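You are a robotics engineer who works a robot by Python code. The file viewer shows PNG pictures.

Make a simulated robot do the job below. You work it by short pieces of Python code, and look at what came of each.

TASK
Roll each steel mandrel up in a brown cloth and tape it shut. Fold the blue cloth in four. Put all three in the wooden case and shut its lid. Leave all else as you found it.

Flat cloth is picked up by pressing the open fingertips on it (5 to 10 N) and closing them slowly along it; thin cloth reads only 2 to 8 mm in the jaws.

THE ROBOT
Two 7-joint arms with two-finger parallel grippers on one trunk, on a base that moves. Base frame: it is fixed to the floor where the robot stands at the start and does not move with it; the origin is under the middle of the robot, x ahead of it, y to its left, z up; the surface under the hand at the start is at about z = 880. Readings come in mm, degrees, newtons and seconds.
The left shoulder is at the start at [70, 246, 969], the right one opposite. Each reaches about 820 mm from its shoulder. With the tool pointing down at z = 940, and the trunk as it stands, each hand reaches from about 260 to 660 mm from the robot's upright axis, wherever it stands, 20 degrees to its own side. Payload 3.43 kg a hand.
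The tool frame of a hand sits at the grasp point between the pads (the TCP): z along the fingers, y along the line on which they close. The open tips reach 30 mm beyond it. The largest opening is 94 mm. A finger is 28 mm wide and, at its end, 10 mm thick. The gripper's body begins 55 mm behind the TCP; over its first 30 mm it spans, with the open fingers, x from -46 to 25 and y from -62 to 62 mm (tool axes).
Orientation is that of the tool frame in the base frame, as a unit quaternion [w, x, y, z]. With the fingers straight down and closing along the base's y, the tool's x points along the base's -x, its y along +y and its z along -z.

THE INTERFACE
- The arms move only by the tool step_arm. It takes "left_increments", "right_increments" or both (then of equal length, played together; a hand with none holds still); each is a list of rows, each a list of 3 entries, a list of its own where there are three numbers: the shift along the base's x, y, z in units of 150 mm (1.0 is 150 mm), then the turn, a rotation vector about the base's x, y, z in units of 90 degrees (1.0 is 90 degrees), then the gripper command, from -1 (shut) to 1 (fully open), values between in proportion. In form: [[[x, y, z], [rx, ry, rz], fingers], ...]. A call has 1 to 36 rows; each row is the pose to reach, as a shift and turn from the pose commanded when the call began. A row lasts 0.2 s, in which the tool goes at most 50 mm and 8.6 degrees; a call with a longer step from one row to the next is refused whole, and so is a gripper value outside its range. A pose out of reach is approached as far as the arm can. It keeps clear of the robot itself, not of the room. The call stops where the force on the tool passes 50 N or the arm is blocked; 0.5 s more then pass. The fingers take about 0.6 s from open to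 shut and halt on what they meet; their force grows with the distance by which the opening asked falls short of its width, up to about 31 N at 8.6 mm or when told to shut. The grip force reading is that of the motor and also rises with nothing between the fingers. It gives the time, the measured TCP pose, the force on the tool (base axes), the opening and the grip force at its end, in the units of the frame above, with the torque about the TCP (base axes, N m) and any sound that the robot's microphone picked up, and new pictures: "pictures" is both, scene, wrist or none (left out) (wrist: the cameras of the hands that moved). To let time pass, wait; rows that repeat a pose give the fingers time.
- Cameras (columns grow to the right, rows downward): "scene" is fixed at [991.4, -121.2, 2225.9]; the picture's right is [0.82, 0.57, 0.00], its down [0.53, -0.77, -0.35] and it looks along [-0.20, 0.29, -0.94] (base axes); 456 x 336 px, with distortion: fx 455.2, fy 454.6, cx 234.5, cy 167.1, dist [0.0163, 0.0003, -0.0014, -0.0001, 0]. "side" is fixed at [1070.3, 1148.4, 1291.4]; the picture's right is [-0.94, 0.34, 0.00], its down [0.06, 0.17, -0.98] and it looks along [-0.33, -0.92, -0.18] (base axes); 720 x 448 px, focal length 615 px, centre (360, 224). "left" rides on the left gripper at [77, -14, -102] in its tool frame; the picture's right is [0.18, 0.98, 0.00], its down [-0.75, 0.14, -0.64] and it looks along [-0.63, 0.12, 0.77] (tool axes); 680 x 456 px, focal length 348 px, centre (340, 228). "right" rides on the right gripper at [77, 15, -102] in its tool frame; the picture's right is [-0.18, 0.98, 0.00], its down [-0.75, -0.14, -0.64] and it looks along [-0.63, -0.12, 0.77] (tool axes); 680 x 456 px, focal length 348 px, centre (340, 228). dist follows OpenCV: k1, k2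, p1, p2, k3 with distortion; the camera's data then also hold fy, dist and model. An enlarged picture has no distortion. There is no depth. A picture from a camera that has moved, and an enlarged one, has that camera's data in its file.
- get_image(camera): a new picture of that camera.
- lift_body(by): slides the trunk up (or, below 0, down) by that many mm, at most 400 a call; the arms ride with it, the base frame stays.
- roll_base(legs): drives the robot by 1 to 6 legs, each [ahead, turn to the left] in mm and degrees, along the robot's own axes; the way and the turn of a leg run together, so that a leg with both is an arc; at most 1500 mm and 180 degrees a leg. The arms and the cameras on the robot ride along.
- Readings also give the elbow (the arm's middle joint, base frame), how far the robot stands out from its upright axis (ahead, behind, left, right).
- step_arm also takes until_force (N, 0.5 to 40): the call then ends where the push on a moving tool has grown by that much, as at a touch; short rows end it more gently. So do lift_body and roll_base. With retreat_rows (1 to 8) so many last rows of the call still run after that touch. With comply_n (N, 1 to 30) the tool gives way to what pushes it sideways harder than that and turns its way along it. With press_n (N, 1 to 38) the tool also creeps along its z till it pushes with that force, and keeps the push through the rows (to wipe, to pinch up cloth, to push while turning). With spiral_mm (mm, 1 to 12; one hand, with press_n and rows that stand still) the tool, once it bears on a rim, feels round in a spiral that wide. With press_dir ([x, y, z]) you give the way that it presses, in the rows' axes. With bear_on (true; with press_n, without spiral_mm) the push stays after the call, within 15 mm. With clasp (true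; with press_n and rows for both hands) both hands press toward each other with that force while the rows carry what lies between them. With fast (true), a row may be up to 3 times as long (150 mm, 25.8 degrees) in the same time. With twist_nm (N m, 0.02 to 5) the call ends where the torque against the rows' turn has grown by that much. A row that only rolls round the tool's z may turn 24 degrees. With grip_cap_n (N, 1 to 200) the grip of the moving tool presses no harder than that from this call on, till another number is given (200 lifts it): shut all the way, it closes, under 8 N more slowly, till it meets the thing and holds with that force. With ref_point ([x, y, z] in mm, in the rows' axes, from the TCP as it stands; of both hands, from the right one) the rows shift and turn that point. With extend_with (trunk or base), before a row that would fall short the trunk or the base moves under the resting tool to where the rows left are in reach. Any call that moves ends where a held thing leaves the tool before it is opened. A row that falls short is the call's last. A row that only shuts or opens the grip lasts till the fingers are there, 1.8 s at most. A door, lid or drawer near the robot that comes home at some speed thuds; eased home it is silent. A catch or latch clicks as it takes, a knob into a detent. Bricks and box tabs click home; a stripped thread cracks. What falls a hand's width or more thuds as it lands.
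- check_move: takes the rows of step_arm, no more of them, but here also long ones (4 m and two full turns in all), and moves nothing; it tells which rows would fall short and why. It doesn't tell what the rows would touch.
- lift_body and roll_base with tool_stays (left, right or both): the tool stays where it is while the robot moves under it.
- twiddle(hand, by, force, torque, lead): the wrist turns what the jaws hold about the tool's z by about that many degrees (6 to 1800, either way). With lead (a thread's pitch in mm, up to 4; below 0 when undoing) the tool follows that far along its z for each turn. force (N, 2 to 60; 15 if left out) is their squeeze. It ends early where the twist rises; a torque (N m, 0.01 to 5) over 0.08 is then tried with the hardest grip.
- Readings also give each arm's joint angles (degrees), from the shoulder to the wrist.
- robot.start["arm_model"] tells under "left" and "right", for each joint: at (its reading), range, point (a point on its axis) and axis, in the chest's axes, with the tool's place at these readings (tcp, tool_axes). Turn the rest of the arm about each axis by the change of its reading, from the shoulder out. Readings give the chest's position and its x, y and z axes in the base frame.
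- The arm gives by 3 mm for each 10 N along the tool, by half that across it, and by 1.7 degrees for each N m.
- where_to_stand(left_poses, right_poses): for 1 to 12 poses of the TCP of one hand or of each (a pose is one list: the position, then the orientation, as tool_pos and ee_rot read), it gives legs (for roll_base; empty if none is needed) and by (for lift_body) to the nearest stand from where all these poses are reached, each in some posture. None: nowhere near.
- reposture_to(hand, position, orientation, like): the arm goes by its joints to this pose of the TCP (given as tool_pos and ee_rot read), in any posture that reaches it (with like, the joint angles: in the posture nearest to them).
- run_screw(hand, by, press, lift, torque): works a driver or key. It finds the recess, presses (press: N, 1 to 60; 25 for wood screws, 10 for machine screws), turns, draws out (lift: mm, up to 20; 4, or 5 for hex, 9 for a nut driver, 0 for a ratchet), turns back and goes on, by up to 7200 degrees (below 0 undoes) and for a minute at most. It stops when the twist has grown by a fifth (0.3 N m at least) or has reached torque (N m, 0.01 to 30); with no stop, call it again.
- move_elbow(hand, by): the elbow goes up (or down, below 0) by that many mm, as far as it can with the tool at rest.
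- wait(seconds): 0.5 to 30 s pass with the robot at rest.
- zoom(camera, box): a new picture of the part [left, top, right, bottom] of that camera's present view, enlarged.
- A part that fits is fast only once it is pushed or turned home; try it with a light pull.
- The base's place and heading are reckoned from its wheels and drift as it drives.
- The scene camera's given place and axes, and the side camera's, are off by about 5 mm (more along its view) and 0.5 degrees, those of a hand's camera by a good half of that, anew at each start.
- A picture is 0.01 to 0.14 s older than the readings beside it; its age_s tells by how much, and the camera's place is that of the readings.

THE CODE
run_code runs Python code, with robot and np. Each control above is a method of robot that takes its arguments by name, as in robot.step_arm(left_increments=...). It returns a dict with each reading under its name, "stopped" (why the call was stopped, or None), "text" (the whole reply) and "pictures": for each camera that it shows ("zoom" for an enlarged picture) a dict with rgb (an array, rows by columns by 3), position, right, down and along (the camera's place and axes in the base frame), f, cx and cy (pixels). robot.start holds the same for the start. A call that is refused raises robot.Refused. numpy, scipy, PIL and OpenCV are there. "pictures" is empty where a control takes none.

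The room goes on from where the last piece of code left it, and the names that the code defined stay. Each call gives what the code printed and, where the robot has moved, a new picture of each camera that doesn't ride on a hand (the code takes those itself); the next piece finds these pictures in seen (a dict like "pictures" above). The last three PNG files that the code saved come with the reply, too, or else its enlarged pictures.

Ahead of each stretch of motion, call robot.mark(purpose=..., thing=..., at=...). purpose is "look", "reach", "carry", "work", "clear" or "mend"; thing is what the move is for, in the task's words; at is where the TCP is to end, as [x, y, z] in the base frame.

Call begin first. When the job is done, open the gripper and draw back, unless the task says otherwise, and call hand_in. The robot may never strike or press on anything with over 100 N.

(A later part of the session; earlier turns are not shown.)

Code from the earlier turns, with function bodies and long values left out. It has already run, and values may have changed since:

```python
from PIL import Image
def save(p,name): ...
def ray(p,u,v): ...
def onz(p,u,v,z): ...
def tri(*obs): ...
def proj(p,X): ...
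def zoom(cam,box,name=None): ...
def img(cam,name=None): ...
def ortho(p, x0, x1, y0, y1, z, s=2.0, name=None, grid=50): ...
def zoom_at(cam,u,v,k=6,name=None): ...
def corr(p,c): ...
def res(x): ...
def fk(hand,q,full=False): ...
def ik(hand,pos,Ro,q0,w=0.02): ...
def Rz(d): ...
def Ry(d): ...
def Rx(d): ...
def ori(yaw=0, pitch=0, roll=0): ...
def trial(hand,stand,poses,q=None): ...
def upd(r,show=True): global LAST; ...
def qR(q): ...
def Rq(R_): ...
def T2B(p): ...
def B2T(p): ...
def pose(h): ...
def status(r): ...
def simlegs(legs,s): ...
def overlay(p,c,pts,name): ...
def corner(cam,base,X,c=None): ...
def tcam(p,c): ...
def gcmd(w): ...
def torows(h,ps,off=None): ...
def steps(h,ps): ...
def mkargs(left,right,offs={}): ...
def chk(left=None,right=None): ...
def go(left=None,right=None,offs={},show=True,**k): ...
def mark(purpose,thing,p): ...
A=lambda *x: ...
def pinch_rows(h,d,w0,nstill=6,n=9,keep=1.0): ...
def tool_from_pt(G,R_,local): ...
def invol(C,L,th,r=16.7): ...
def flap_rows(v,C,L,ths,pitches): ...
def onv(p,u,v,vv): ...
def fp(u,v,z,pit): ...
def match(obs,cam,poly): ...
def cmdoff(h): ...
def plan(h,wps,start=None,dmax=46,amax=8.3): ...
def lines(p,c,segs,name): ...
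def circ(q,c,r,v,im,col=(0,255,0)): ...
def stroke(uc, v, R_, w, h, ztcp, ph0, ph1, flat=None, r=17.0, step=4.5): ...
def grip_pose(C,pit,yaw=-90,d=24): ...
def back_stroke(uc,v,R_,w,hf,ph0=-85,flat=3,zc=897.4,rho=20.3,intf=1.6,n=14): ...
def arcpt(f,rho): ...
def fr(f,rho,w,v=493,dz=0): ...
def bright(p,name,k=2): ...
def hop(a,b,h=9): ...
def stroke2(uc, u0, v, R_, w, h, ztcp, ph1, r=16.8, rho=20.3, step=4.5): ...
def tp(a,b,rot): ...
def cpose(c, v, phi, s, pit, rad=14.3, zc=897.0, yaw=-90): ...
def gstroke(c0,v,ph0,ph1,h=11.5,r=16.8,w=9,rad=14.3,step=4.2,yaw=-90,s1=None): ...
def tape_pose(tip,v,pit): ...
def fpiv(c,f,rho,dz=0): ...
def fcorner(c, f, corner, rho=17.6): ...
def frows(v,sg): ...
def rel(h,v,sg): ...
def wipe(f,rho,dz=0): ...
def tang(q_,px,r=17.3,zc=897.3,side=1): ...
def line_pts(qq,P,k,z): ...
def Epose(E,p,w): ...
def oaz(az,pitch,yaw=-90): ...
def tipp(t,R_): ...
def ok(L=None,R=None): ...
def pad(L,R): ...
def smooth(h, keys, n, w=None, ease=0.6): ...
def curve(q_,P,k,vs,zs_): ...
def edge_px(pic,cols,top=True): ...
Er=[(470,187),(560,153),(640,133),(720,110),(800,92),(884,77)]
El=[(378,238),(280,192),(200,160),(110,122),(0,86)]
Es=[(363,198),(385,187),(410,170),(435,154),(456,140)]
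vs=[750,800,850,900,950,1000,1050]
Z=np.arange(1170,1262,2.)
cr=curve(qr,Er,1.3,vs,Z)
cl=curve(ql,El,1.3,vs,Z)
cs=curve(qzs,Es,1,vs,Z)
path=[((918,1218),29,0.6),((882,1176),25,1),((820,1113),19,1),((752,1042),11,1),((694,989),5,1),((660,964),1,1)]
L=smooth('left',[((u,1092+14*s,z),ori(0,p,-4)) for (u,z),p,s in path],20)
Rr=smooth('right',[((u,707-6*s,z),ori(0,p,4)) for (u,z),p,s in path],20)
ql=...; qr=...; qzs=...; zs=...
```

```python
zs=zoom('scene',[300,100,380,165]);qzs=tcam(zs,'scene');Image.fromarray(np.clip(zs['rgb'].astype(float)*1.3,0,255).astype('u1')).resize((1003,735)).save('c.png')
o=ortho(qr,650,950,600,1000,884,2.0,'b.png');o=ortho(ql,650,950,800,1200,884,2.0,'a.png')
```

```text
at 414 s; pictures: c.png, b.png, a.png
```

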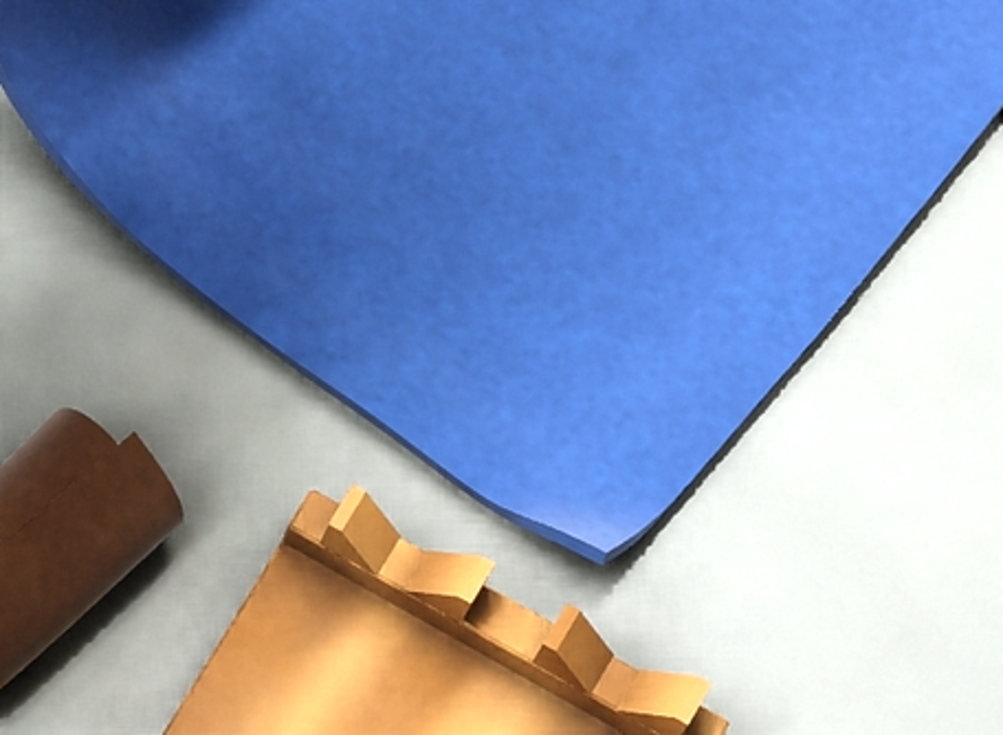

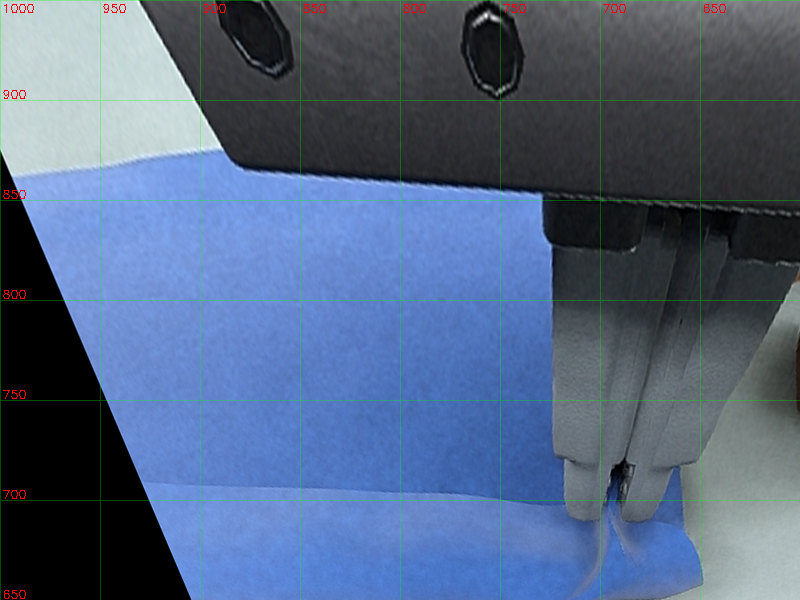

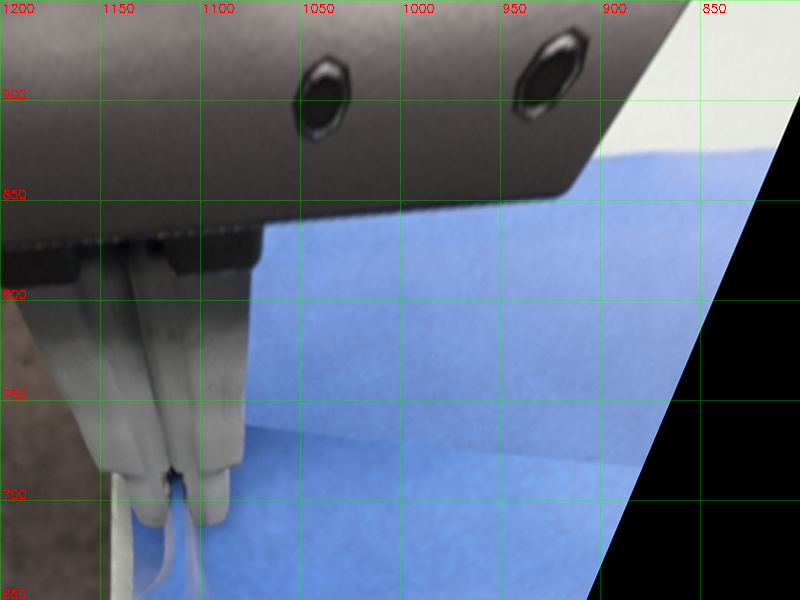

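```python
tl=A(825,1112,889.5);tr=A(862,702.5,889.5)
def arc(t0,t1,yaw,roll):
    out=[]
    for s,z,p in [(0.2,976,2),(0.48,968,2),(0.74,938,1),(0.92,907,0),(1,t1[2],0)]:
        out.append(((t0[0]+(t1[0]-t0[0])*s,t0[1]+(t1[1]-t0[1])*s,z),Rz(yaw*s)@ori(0,p,roll*(1-0.6*s))))
    return out
L=smooth('left',arc(A(660,1106,964),tl,4,-4),16);Rr=smooth('right',arc(A(660,701,964),tr,3,4),16)
if ok(L,Rr):
    mark('work','fold the blue cloth in half',L[-1][0])
    go(L,Rr)
    pl=img('left');ql=tcam(pl,'left');bright(pl,'a.png',1.3)
    pr=img('right');qr=tcam(pr,'right');bright(pr,'b.png',1.3)
    zs=zoom('scene',[280,0,456,180]);qzs=tcam(zs,'scene');ortho(qzs,600,1000,620,1170,886,1.8,'c.png');
```

```text
t 418.2 stopped: None
  left [ 824.7 1113.2  920.1] z [0.0, -0.03, -1.0] y [-0.06, 1.0, -0.03] F [-0.6 -0.6  0. ] w 4.6 g 31.0 q [124, 51, 46, 103, -48, -82, 68]
  right [861.1 702.  919.6] z [-0.0, 0.03, -1.0] y [-0.05, 1.0, 0.03] F [0.4 1.  1. ] w 4.3 g 31.0 q [114, 32, 56, 92, -44, -82, 70]
   left joints allow a turn about the tool's z of [250.0, -180.0]
   right joints allow a turn about the tool's z of [160.0, -260.0]
at 418 s; pictures: scene, side, a.png, b.png, c.png
```

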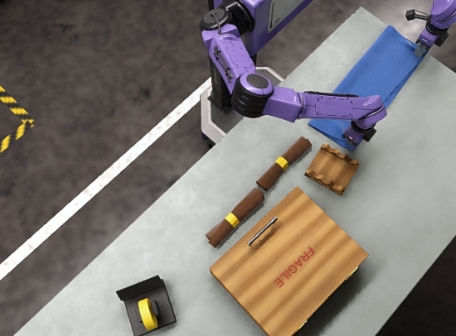

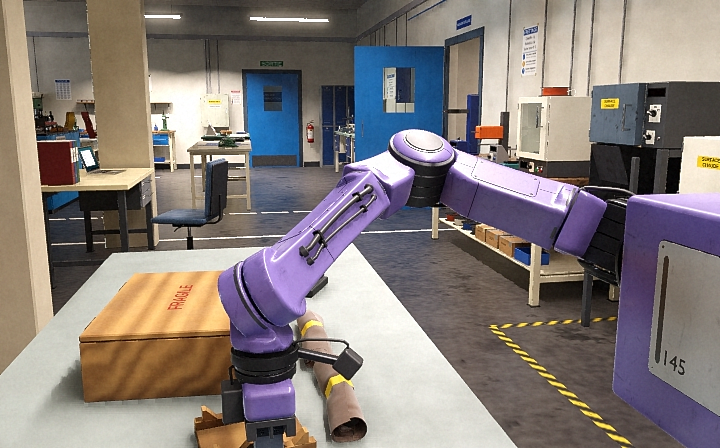

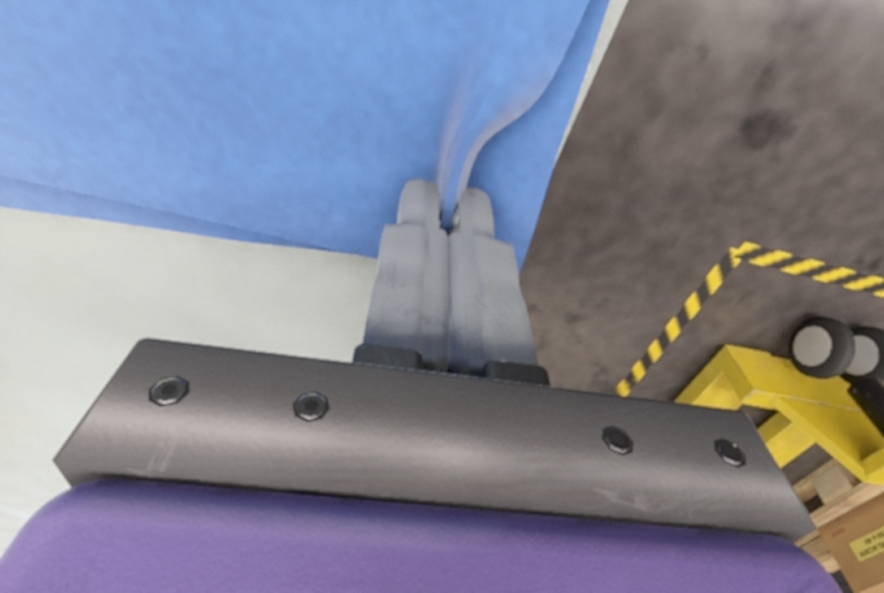

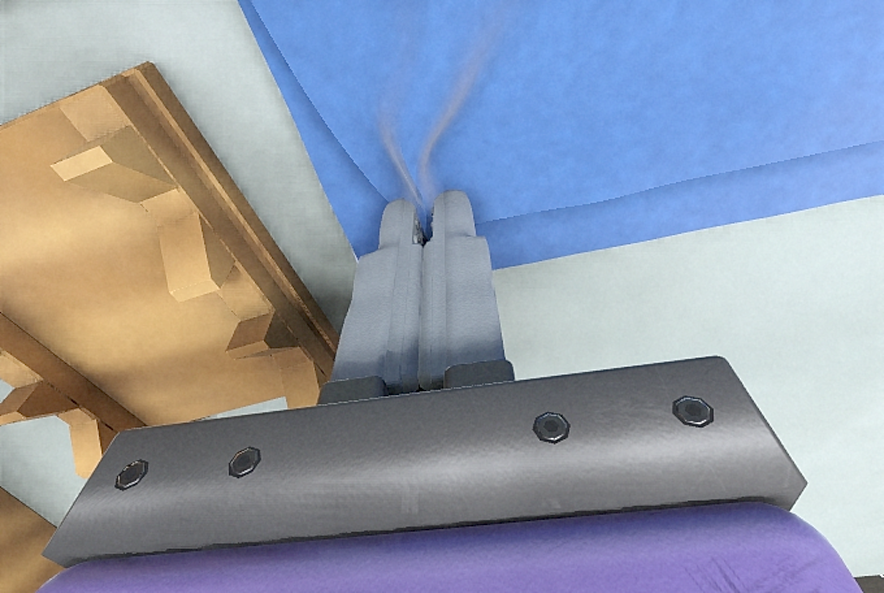

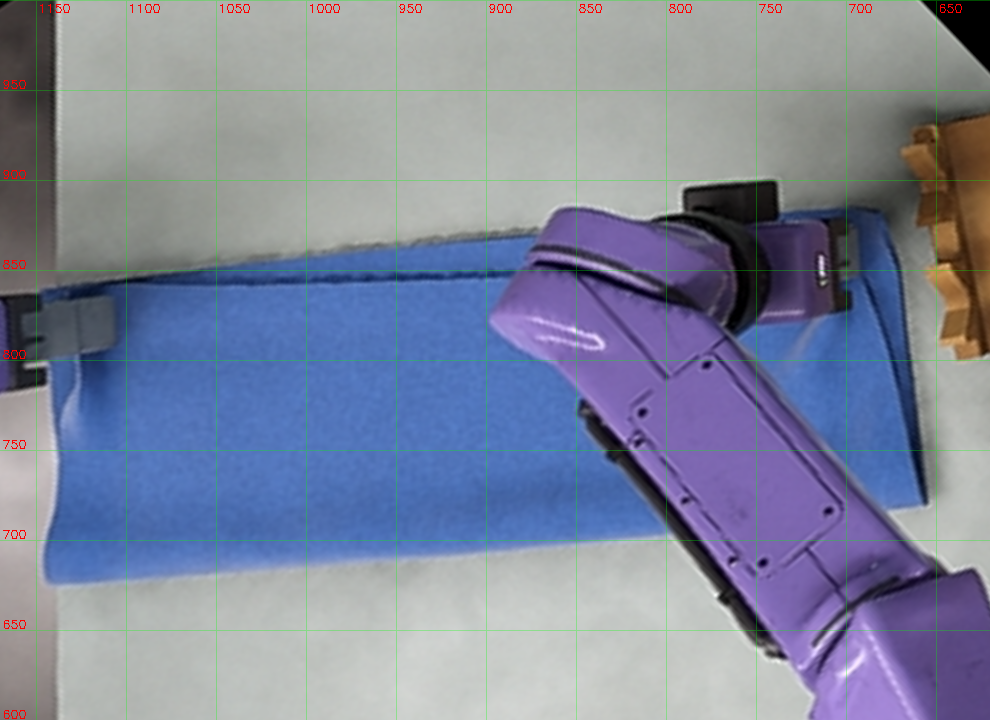

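```python
print('R top',[onz(qr,x/1.3,y/1.3,z).round(1) for x,y,z in [(480,222,889),(600,198,888),(740,168,887),(880,142,887)]])
print('R bot',[onz(qr,x/1.3,y/1.3,884).round(1) for x,y in [(497,268),(640,240),(880,196)]])
print('R side bot',[onz(qr,x/1.3,y/1.3,884).round(1) for x,y in [(238,0),(300,130),(357,257)]],'top',[onz(qr,x/1.3,y/1.3,888).round(1) for x,y in [(262,22),(320,115),(385,197)]])
print('L top',[onz(ql,x/1.3,y/1.3,z).round(1) for x,y,z in [(375,258,889),(200,222,888),(0,178,887)]])
print('L bot',[onz(ql,x/1.3,y/1.3,884).round(1) for x,y in [(330,251),(200,235),(0,206)]])
print('L side bot',[onz(ql,x/1.3,y/1.3,884).round(1) for x,y in [(610,0),(565,130),(521,272)]])
```

```text
R top [array([861.6, 718.5, 889. ]), array([859.1, 758.4, 888. ]), array([855.5, 802.6, 887. ]), array([853., 844., 887.])]
R bot [array([885.4, 723.5, 884. ]), array([880.8, 775.9, 884. ]), array([875. , 856.3, 884. ])]
R side bot [array([791.1, 663. , 884. ]), array([824.9, 667.6, 884. ]), array([872.5, 672.8, 884. ])] top [array([796.1, 668.4, 888. ]), array([820.3, 675.9, 888. ]), array([848.3, 688.8, 888. ])]
L top [array([ 847.4, 1093.2,  889. ]), array([ 849.6, 1031.7,  888. ]), array([850.8, 967.2, 887. ])]
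L bot [array([ 852.5, 1076.3,  884. ]), array([ 858.4, 1029.3,  884. ]), array([865.1, 960.3, 884. ])]
L side bot [array([ 755. , 1138.8,  884. ]), array([ 788.5, 1141.5,  884. ]), array([ 842.4, 1147.7,  884. ])]
at 418 s; pictures: none, as the robot has not moved
```

```python
pL,RL=pose('left');pR,RR=pose('right')
L=[];Rr=[]
for s,dz in [(0.25,3),(0.6,4),(0.9,2),(1,-0.5)]:
    L.append((pL+[6*s,1.0*s,dz],RL,0));Rr.append((pR+[23*s,0.5*s,dz],RR,0))
a,b=L[-1][0],Rr[-1][0]
for w,dv,dz in [(16,5,0),(26,10,0),(34,14,0),(34,15,4),(34,15,22),(34,14,55)]:
    L.append((a+[0,dv,dz],RL,w));Rr.append((b+[0,-dv,dz],RR,w))
if ok(L,Rr):
    mark('work','fold the blue cloth in half',a)
    go(L,Rr)
    pl=img('left');ql=tcam(pl,'left');bright(pl,'a.png',1.3)
    pr=img('right');qr=tcam(pr,'right');bright(pr,'b.png',1.3)
    zs=zoom('scene',[280,0,456,180]);qzs=tcam(zs,'scene');ortho(qzs,640,940,620,1170,886,1.8,'c.png');
```

```text
t 421.7 stopped: None
  left [ 829.5 1128.5  975.1] z [-0.0, -0.03, -1.0] y [-0.06, 1.0, -0.03] F [-0.4  0.2 -0.4] w 33.7 g 0.1 q [130, 52, 47, 101, -40, -91, 67]
  right [884.3 687.5 974.8] z [-0.0, 0.03, -1.0] y [-0.05, 1.0, 0.03] F [0.1 0.8 0.4] w 34.3 g 0.0 q [118, 31, 57, 85, -36, -90, 67]
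   left joints allow a turn about the tool's z of [260.0, -170.0]
   right joints allow a turn about the tool's z of [160.0, -280.0]
at 422 s; pictures: scene, side, a.png, b.png, c.png
```

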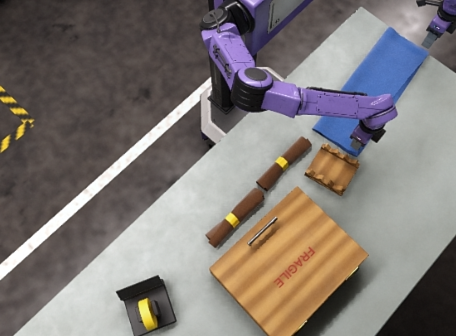

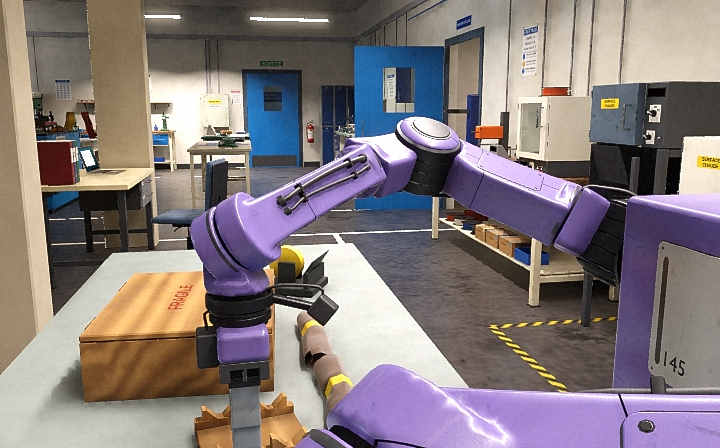

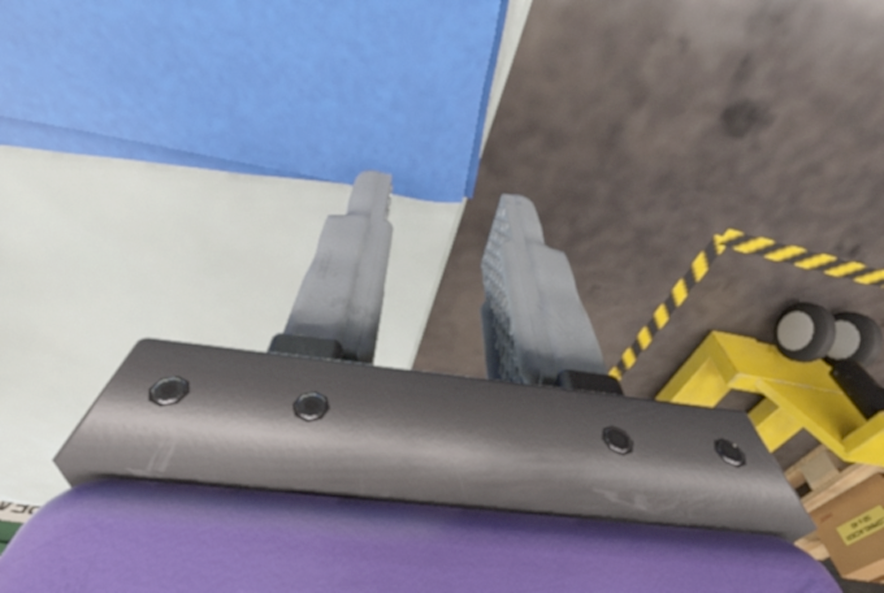

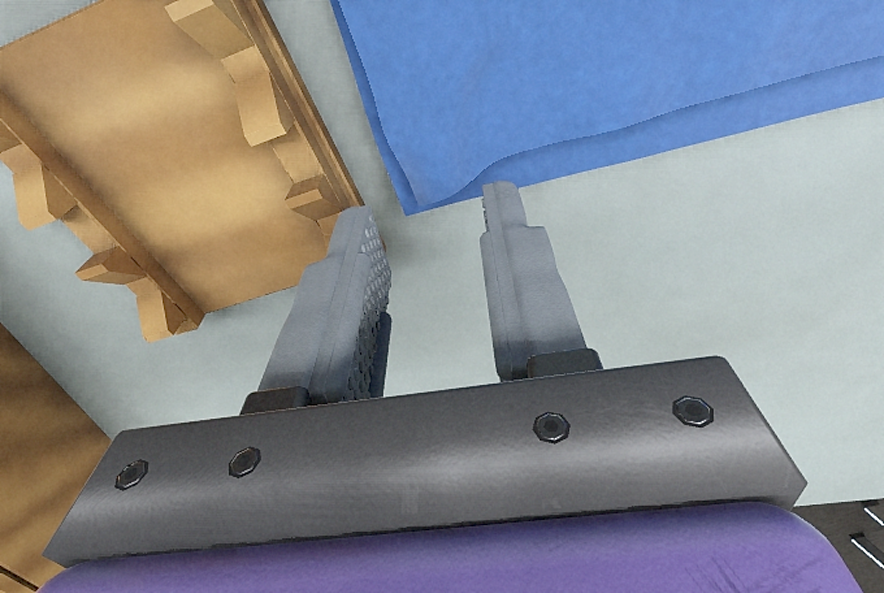

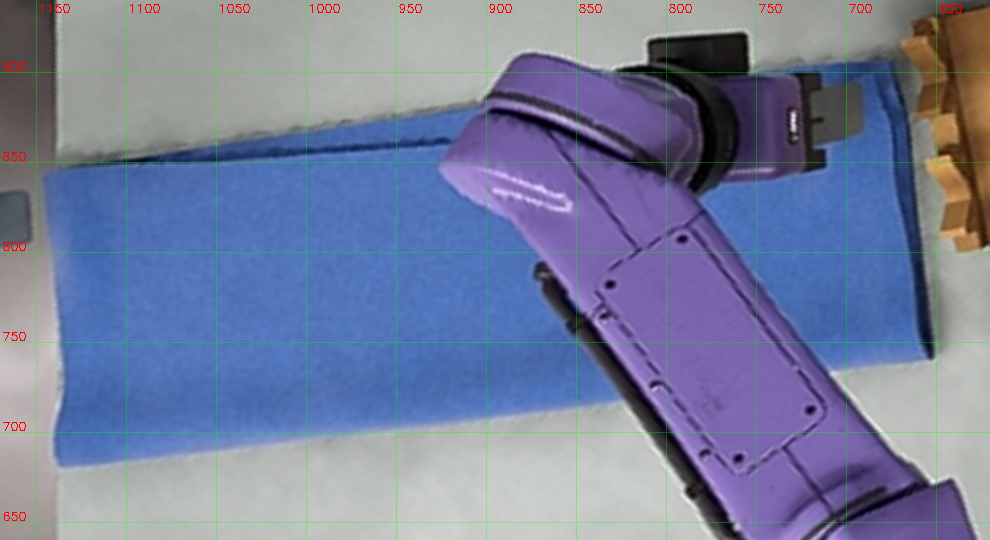

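```python
print('L side',[onz(ql,x/1.3,y/1.3,z).round(1) for x,y,z in [(508,0,884),(490,100,884),(473,195,884),(499,0,887),(464,200,887)]])
Rl=Rz(3)@ori(0,0,-4)
L=smooth('left',[((795,1124,935),Rl),((772,1120.5,905),Rl),((770,1120,893),Rl)],8,w=44)
Rh=Rz(7)@ori(0,0,25)
Rr=smooth('right',[((850,745,945),Rz(5)@ori(0,0,14)),((822,800,915),Rh),((818,806,891),Rh)],8,w=0)
if ok(L,Rr):
    mark('reach','left end of the half-folded blue cloth',L[-1][0])
    go(L,Rr)
    pl=img('left');ql=tcam(pl,'left');bright(pl,'a.png',1.3)
    pr=img('right');qr=tcam(pr,'right');bright(pr,'b.png',1.3)
```

```text
L side [array([ 770.9, 1135.5,  884. ]), array([ 805.3, 1140. ,  884. ]), array([ 847.7, 1145.6,  884. ]), array([ 771.5, 1132. ,  887. ]), array([ 849.8, 1141.8,  887. ])]
t 424.1 stopped: None
  left [ 770.2 1121.7  923. ] z [0.01, -0.07, -1.0] y [-0.06, 1.0, -0.07] F [0.1 0.3 0. ] w 43.6 g 0.0 q [130, 62, 43, 116, -51, -84, 71]
  right [819.8 793.6 918.4] z [-0.05, 0.42, -0.91] y [-0.11, 0.9, 0.42] F [0.4 0.9 3.5] w 0.0 g 22.1 q [107, 36, 64, 99, -42, -64, 60]
   left joints allow a turn about the tool's z of [250.0, -190.0]
   right joints allow a turn about the tool's z of [180.0, -250.0]
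at 424 s; pictures: scene, side, a.png, b.png
```

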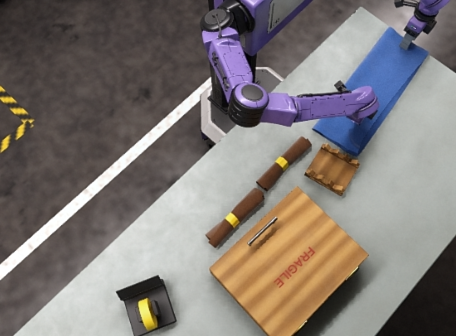

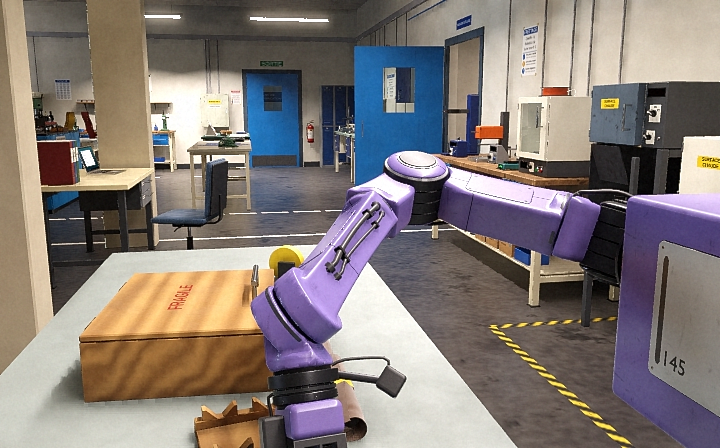

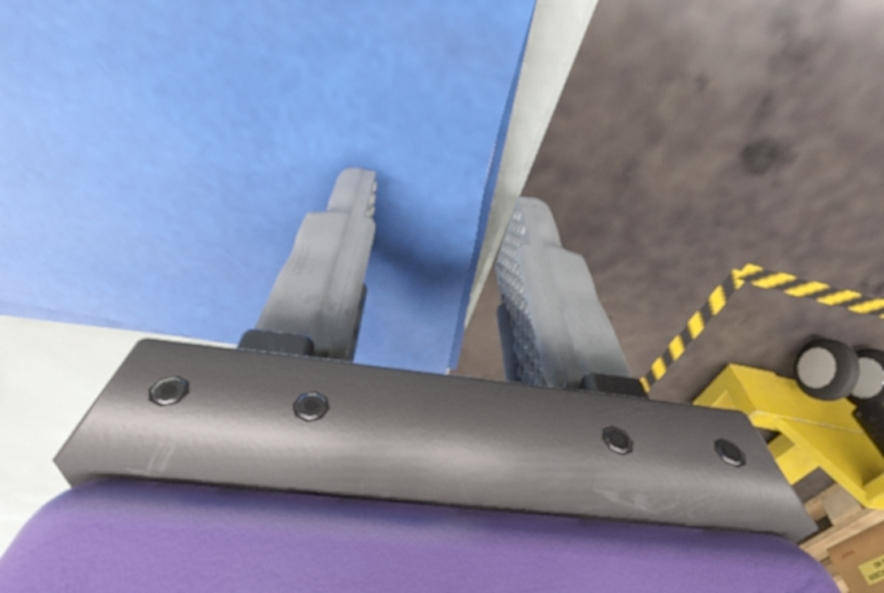

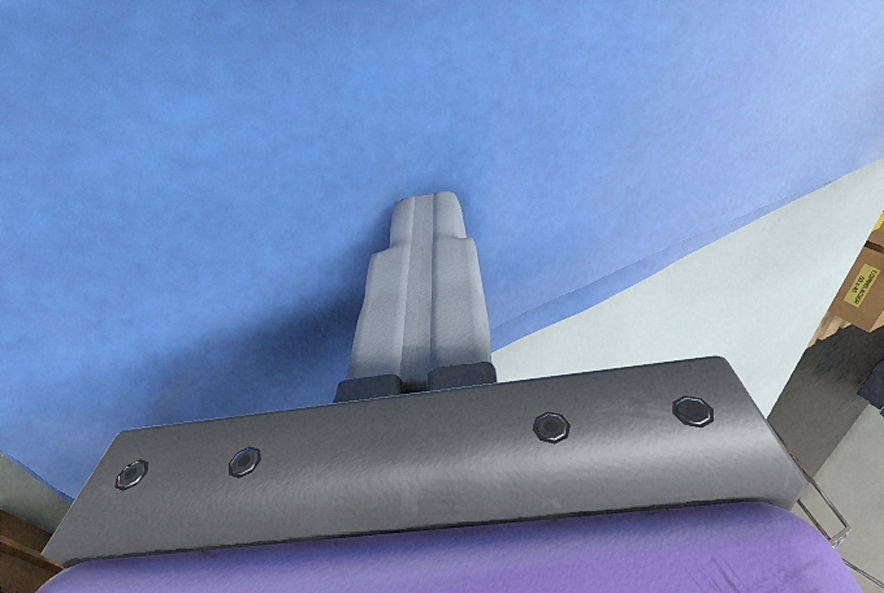

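```python
p,R_=pose('left');t0=p+30*R_[:,2]+[0,-4,-5.5];e2=A(0.05,-1,0)
def prow(w,s):
    Rr_=Rz(3)@ori(0,0,-4-3*s);return (t0+e2*0.7*(44-max(w,8))/2-30*Rr_[:,2]+[0,0,-0.5*s],Rr_,w)
rr=[prow(44,0)]*5+[prow(w,s) for w,s in ((39,.1),(34,.25),(29,.45),(24,.65),(19,.85),(14,1),(0,1),(0,1),(0,1))]
mark('work','pinch both layers of the blue cloth',rr[-1][0])
go(rr,None,press_n=8)
pl=img('left');ql=tcam(pl,'left');bright(pl,'a.png',1.3)
zs=zoom('scene',[375,15,440,75]);bright(zs,'c.png',2)
```

```text
t 427.1 stopped: None
  left [ 770.6 1106.9  914.5] z [0.01, -0.12, -0.99] y [-0.05, 0.99, -0.12] F [-0.3  2.3  7.2] w 7.6 g 21.4 q [128, 62, 44, 116, -52, -79, 70]
  right [818.8 793.2 918.4] z [-0.05, 0.42, -0.9] y [-0.11, 0.9, 0.43] F [-0.6  1.7  4. ] w 0.0 g 22.4 q [107, 36, 64, 99, -42, -64, 60]
   left_mean force [0.04, 2.31, 7.64]
   right_mean force [0.02, 1.58, 3.99]
   left joints allow a turn about the tool's z of [250.0, -190.0]
at 427 s; pictures: scene, side, a.png, c.png
```

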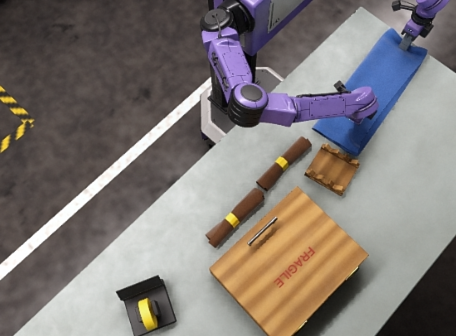

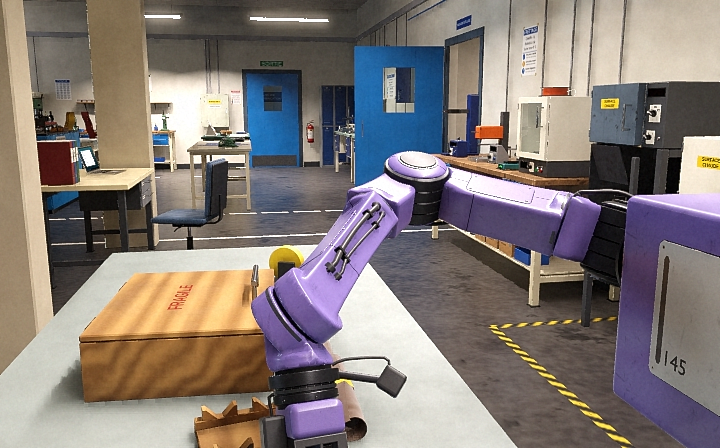

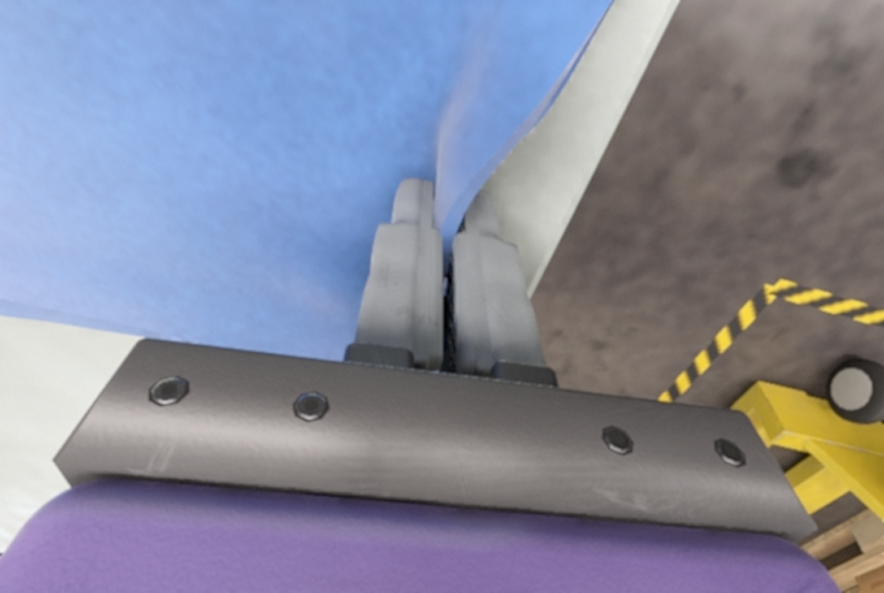

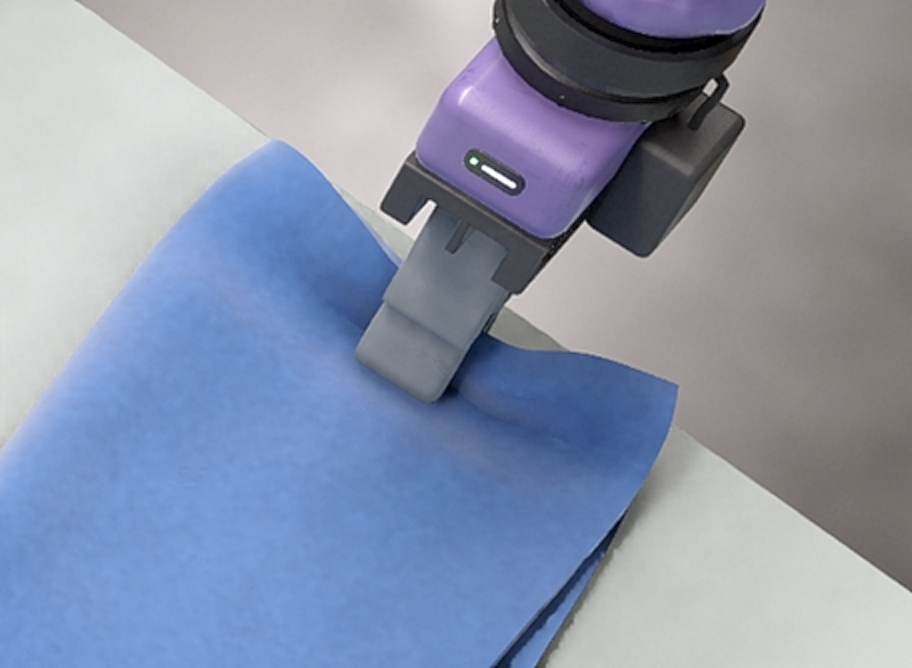

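```python
Cn=A(798.5,900,885);ax=A(769-828,1136-664.5,0);ax/=np.linalg.norm(ax)
def farc(th,r): return Cn+ax*r*np.cos(np.radians(th))+A(0,0,r*np.sin(np.radians(th)))
L=smooth('left',[(farc(12,204),Rz(3)@ori(0,0,-11)),(farc(35,201),Rz(4)@ori(0,0,-17)),(farc(60,195),Rz(5)@ori(0,0,-14)),(farc(85,188),Rz(6)@ori(0,0,-3)),(farc(106,182),Rz(7)@ori(0,0,6))],16,w=0)
if ok(L):
    mark('work','fold the blue cloth in half again',L[-1][0])
    go(L,offs={'left':A(0,0,-2.3)})
    pl=img('left');ql=tcam(pl,'left');bright(pl,'a.png',1.3)
    pr=img('right');qr=tcam(pr,'right');bright(pr,'b.png',1.3)
    zs=zoom('scene',[300,20,440,170]);bright(zs,'c.png',2)
```

```text
t 430.7 stopped: None
  left [ 805.1  846.5 1088.1] z [-0.02, 0.1, -0.99] y [-0.12, 0.99, 0.1] F [-0.   0.1 -1.5] w 6.9 g 19.6 q [136, 4, 57, 79, -9, -102, 94]
  right [819.7 792.9 918.4] z [-0.05, 0.42, -0.9] y [-0.11, 0.9, 0.43] F [-0.3  1.6  3.8] w 0.0 g 22.4 q [107, 36, 64, 99, -42, -64, 60]
   left joints allow a turn about the tool's z of [320.0, -100.0]
at 431 s; pictures: scene, side, a.png, b.png, c.png
```

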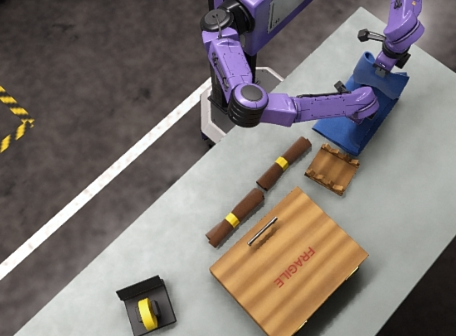

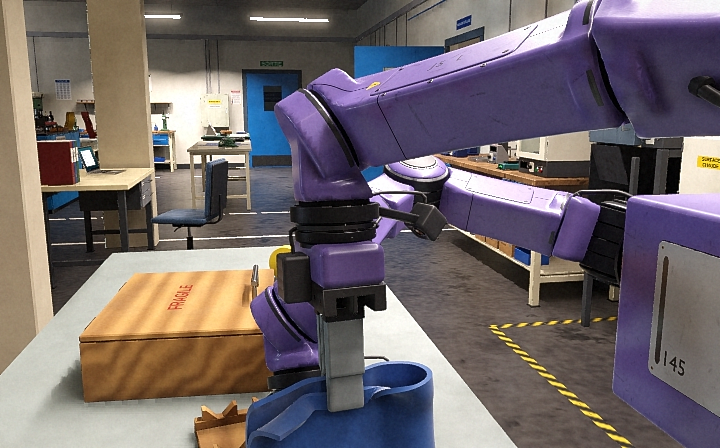

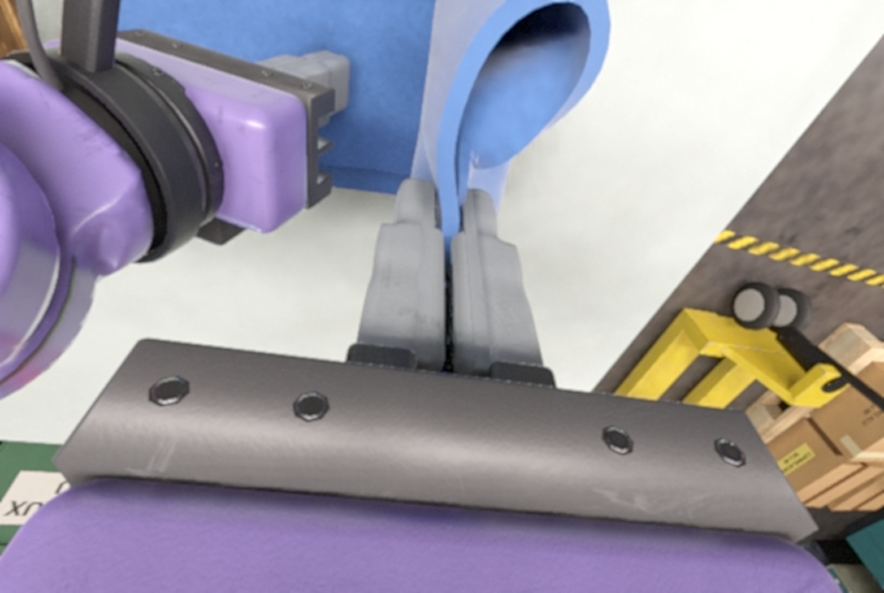

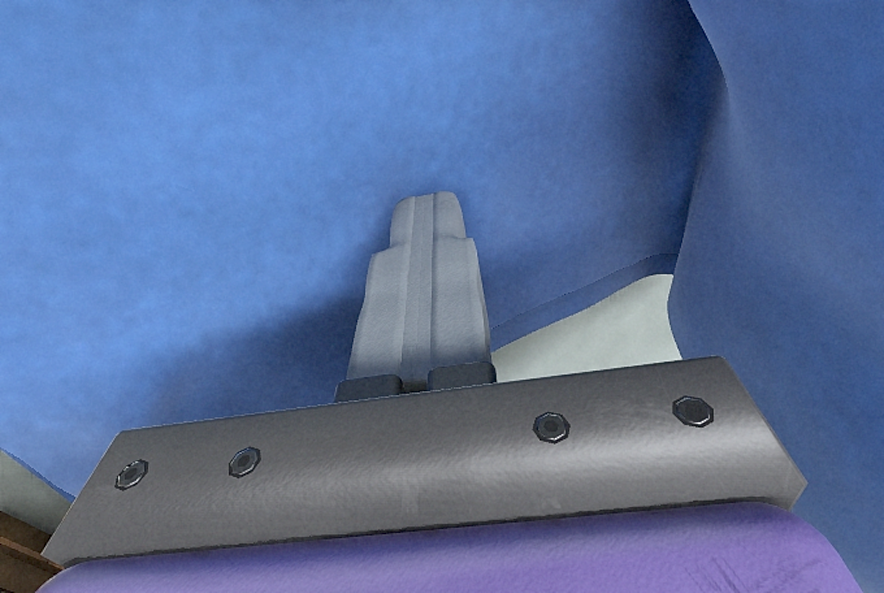

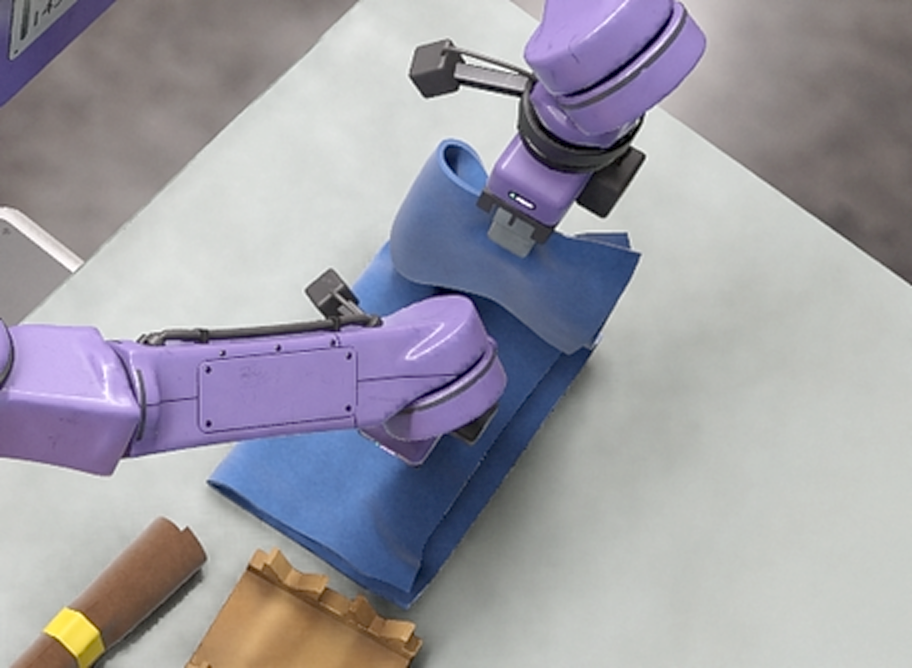

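```python
L=smooth('left',[(farc(125,183),Rz(7)@ori(0,0,10)),(farc(145,190),Rz(8)@ori(0,0,11)),(farc(160,198),Rz(8)@ori(0,0,10))],11,w=0)
pL,RL=pose('left');L=[(pL,RL,0)]*2+L
pR,RR=pose('right')
Rr=smooth('right',[((816,785,925),Rh),((790,700,975),Rz(5)@ori(0,0,18)),((745,590,1020),Rz(2)@ori(0,0,8)),((715,520,1040),ori(0))],11,w=0,ease=0.4)
Rr=[(a,b,min(40,6*i) if i>2 else 0) for i,(a,b,c) in enumerate(Rr)]
L,Rr=pad(L,Rr)
print([round(np.linalg.norm(a[0]-b[0])) for a,b in zip(L,Rr)])
fin=[(A(824,694,899)-30*(Rz(8)@ori(0,0,8))[:,2],Rz(8)@ori(0,0,8),0)]
if ok(L+fin,None) and ok(L,Rr):
    mark('work','fold the blue cloth in half again',L[-1][0])
    go(L,Rr,offs={'right':A(0,0,-1)})
    pl=img('left');ql=tcam(pl,'left');bright(pl,'a.png',1.3)
    zs=zoom('scene',[300,50,420,170]);qzs=tcam(zs,'scene');bright(zs,'c.png',2)
```

```text
[165, 154, 146, 146, 152, 162, 176, 191, 206, 222, 237, 236, 235]
left hand would fall short: row 6, 7, 8, 9, 10, 11, 12, 13, 14 (row 6: the arm would meet the other arm; short by 14.0 mm and 1.0 degrees; no clear posture reaches the last pose from here; it does with the base 200.0 mm ahead and 0.0 to the left; with extend_with the robot looks for a place from which the rows are in reach)
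at 431 s; pictures: scene, side
```

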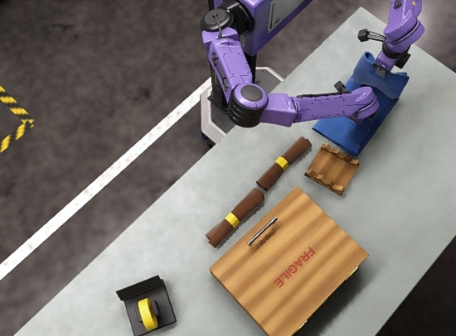

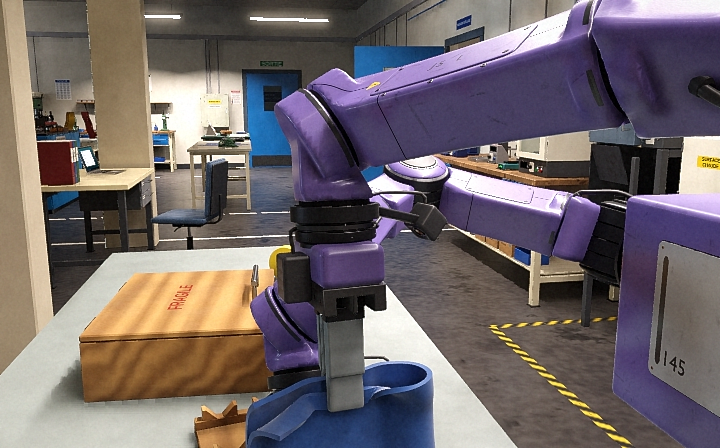

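```python
L=[L[0]]+L;Rr=Rr+[Rr[-1]]
print([round(np.linalg.norm(a[0]-b[0])) for a,b in zip(L,Rr)])
if ok(L+fin,Rr+[Rr[-1]]):
    mark('work','fold the blue cloth in half again',L[-1][0])
    go(L,Rr,offs={'right':A(0,0,-1)})
    pl=img('left');ql=tcam(pl,'left');bright(pl,'a.png',1.3)
    zs=zoom('scene',[300,50,420,170]);qzs=tcam(zs,'scene');bright(zs,'c.png',2)
```

```text
[165, 154, 152, 155, 166, 181, 196, 209, 219, 229, 241, 237, 236, 235]
left hand would fall short: row 15 (row 15: joint 2 at its end (1 is at the shoulder); short by 24.0 mm and 1.0 degrees; no clear posture reaches the last pose from here; it does with the base 200.0 mm ahead and 0.0 to the left; with extend_with the robot looks for a place from which the rows are in reach)
at 431 s; pictures: scene, side
```

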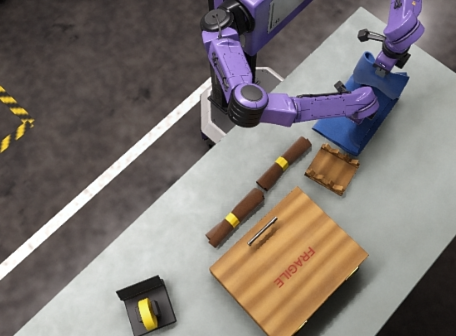

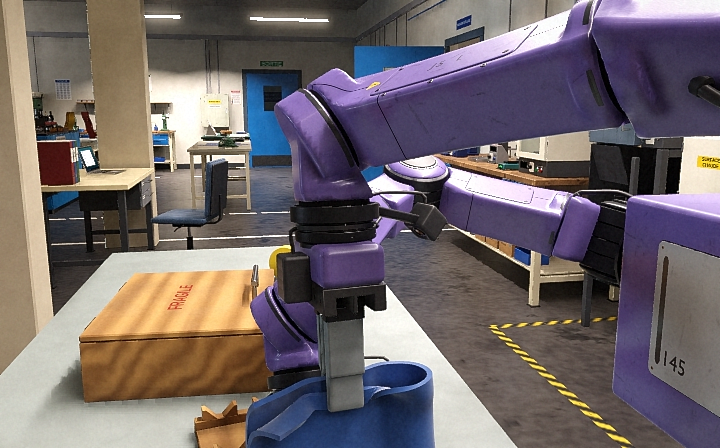

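```python
if ok(L,Rr):
    mark('work','fold the blue cloth in half again',L[-1][0])
    go(L,Rr,offs={'right':A(0,0,-1)})
    r=upd(robot.roll_base(legs=[[0,-24]],tool_stays='left'))
    print([l for l in r['text'].split('\n') if 'robot x' in l or 'chest pos' in l])
    pl=img('left');ql=tcam(pl,'left');bright(pl,'a.png',1.3)
    zs=zoom('scene',[300,50,420,170]);qzs=tcam(zs,'scene');bright(zs,'c.png',2)
```

```text
t 435.7 stopped: None
  left [822.6 710.5 982.4] z [-0.02, 0.18, -0.98] y [-0.13, 0.97, 0.18] F [ 0.  -0.1 -0.4] w 6.9 g 19.3 q [103, -22, 77, 41, -31, -120, 110]
  right [ 715.6  520.9 1069.8] z [0.0, 0.0, -1.0] y [-0.0, 1.0, 0.0] F [0.4 0.7 0. ] w 40.3 g 0.0 q [149, 77, 52, 121, -25, -126, 86]
   left joints allow a turn about the tool's z of [300.0, -20.0]
   right joints allow a turn about the tool's z of [90.0, -270.0]
t 440.2 stopped: None
  left [822.8 709.5 982.2] z [-0.02, 0.17, -0.99] y [-0.13, 0.98, 0.17] F [-0.3 -0.2 -1.3] w 6.9 g 19.5 q [111, 20, 71, 84, -33, -111, 127]
  right [ 547.9  388.7 1069.6] z [0.0, -0.01, -1.0] y [0.4, 0.91, -0.01] F [0.7 0.  0.1] w 40.3 g 0.0 q [149, 77, 52, 121, -25, -126, 87]
['robot x, y, heading: [455.2, 790.5, -32.9]', 'chest position: [457.6, 788.6, 1118.8]']
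at 440 s; pictures: scene, side, a.png, c.png
```

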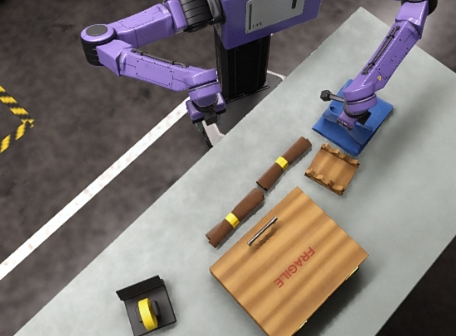

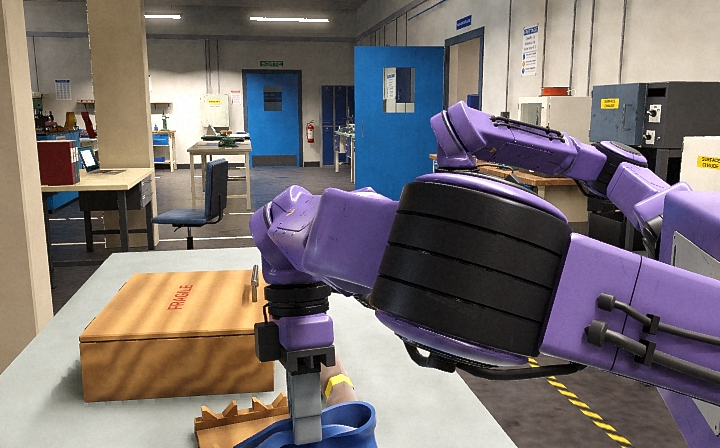

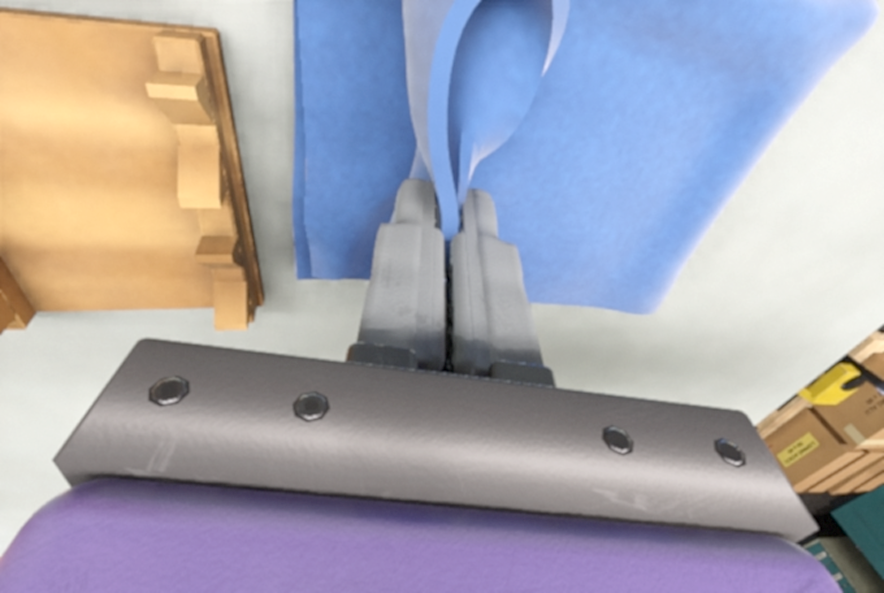

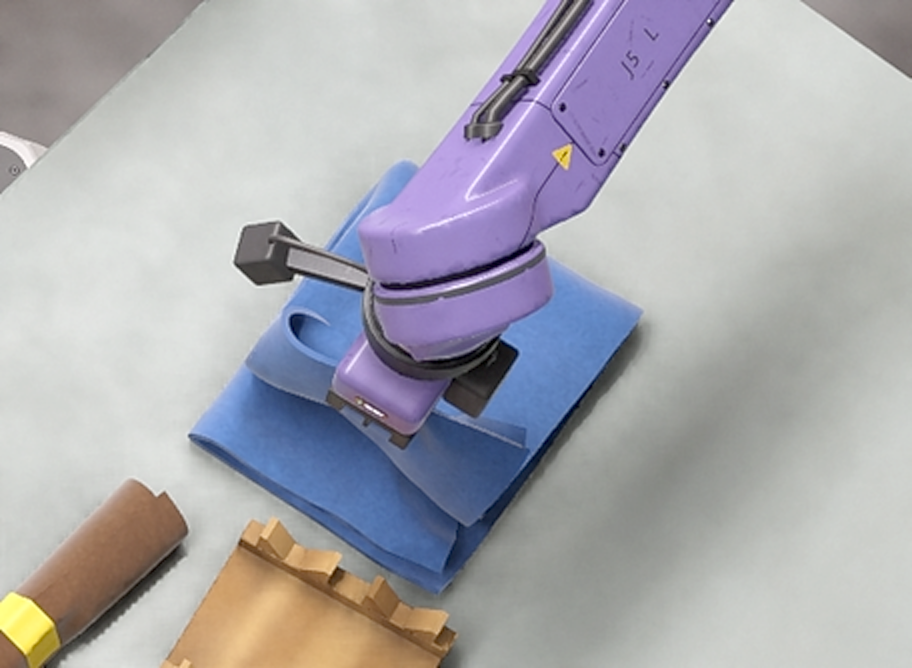

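```python
for z in (895,905,915):
    print(z,'scene nearL',onz(qzs,410/2,162/2,z).round(0),'farL',onz(qzs,643/2,313/2,z).round(0),'cam',[onz(ql,x/1.3,y/1.3,z).round(0).tolist() for x,y in [(872,20),(760,165),(655,312)]])
print('right edge',[onz(ql,x/1.3,y/1.3,884).round(1).tolist() for x,y in [(295,0),(293,150),(298,279)]],'scene',onz(qzs,189/2,438/2,890).round(0),onz(qzs,441/2,594/2,884).round(0))
print(tri((qzs,643/2,313/2),(ql,655/1.3,312/1.3)))
print('curl far corner',onz(qzs,467/2,527/2,900).round(0),onz(qzs,467/2,527/2,915).round(0))
```

```text
895 scene nearL [720. 878. 895.] farL [882. 892. 895.] cam [[722.0, 886.0, 895.0], [788.0, 888.0, 895.0], [891.0, 896.0, 895.0]]
905 scene nearL [722. 871. 905.] farL [883. 886. 905.] cam [[724.0, 874.0, 905.0], [786.0, 876.0, 905.0], [883.0, 884.0, 905.0]]
915 scene nearL [724. 865. 915.] farL [884. 879. 915.] cam [[725.0, 863.0, 915.0], [784.0, 864.0, 915.0], [876.0, 872.0, 915.0]]
right edge [[785.0, 659.1, 884.0], [840.9, 664.5, 884.0], [912.2, 674.8, 884.0]] scene [741. 650. 890.] [906. 677. 884.]
(array([883.2, 884.9, 905.1]), [0.6, 0.6])
curl far corner [892. 712. 900.] [894. 704. 915.]
at 440 s; pictures: none, as the robot has not moved
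```

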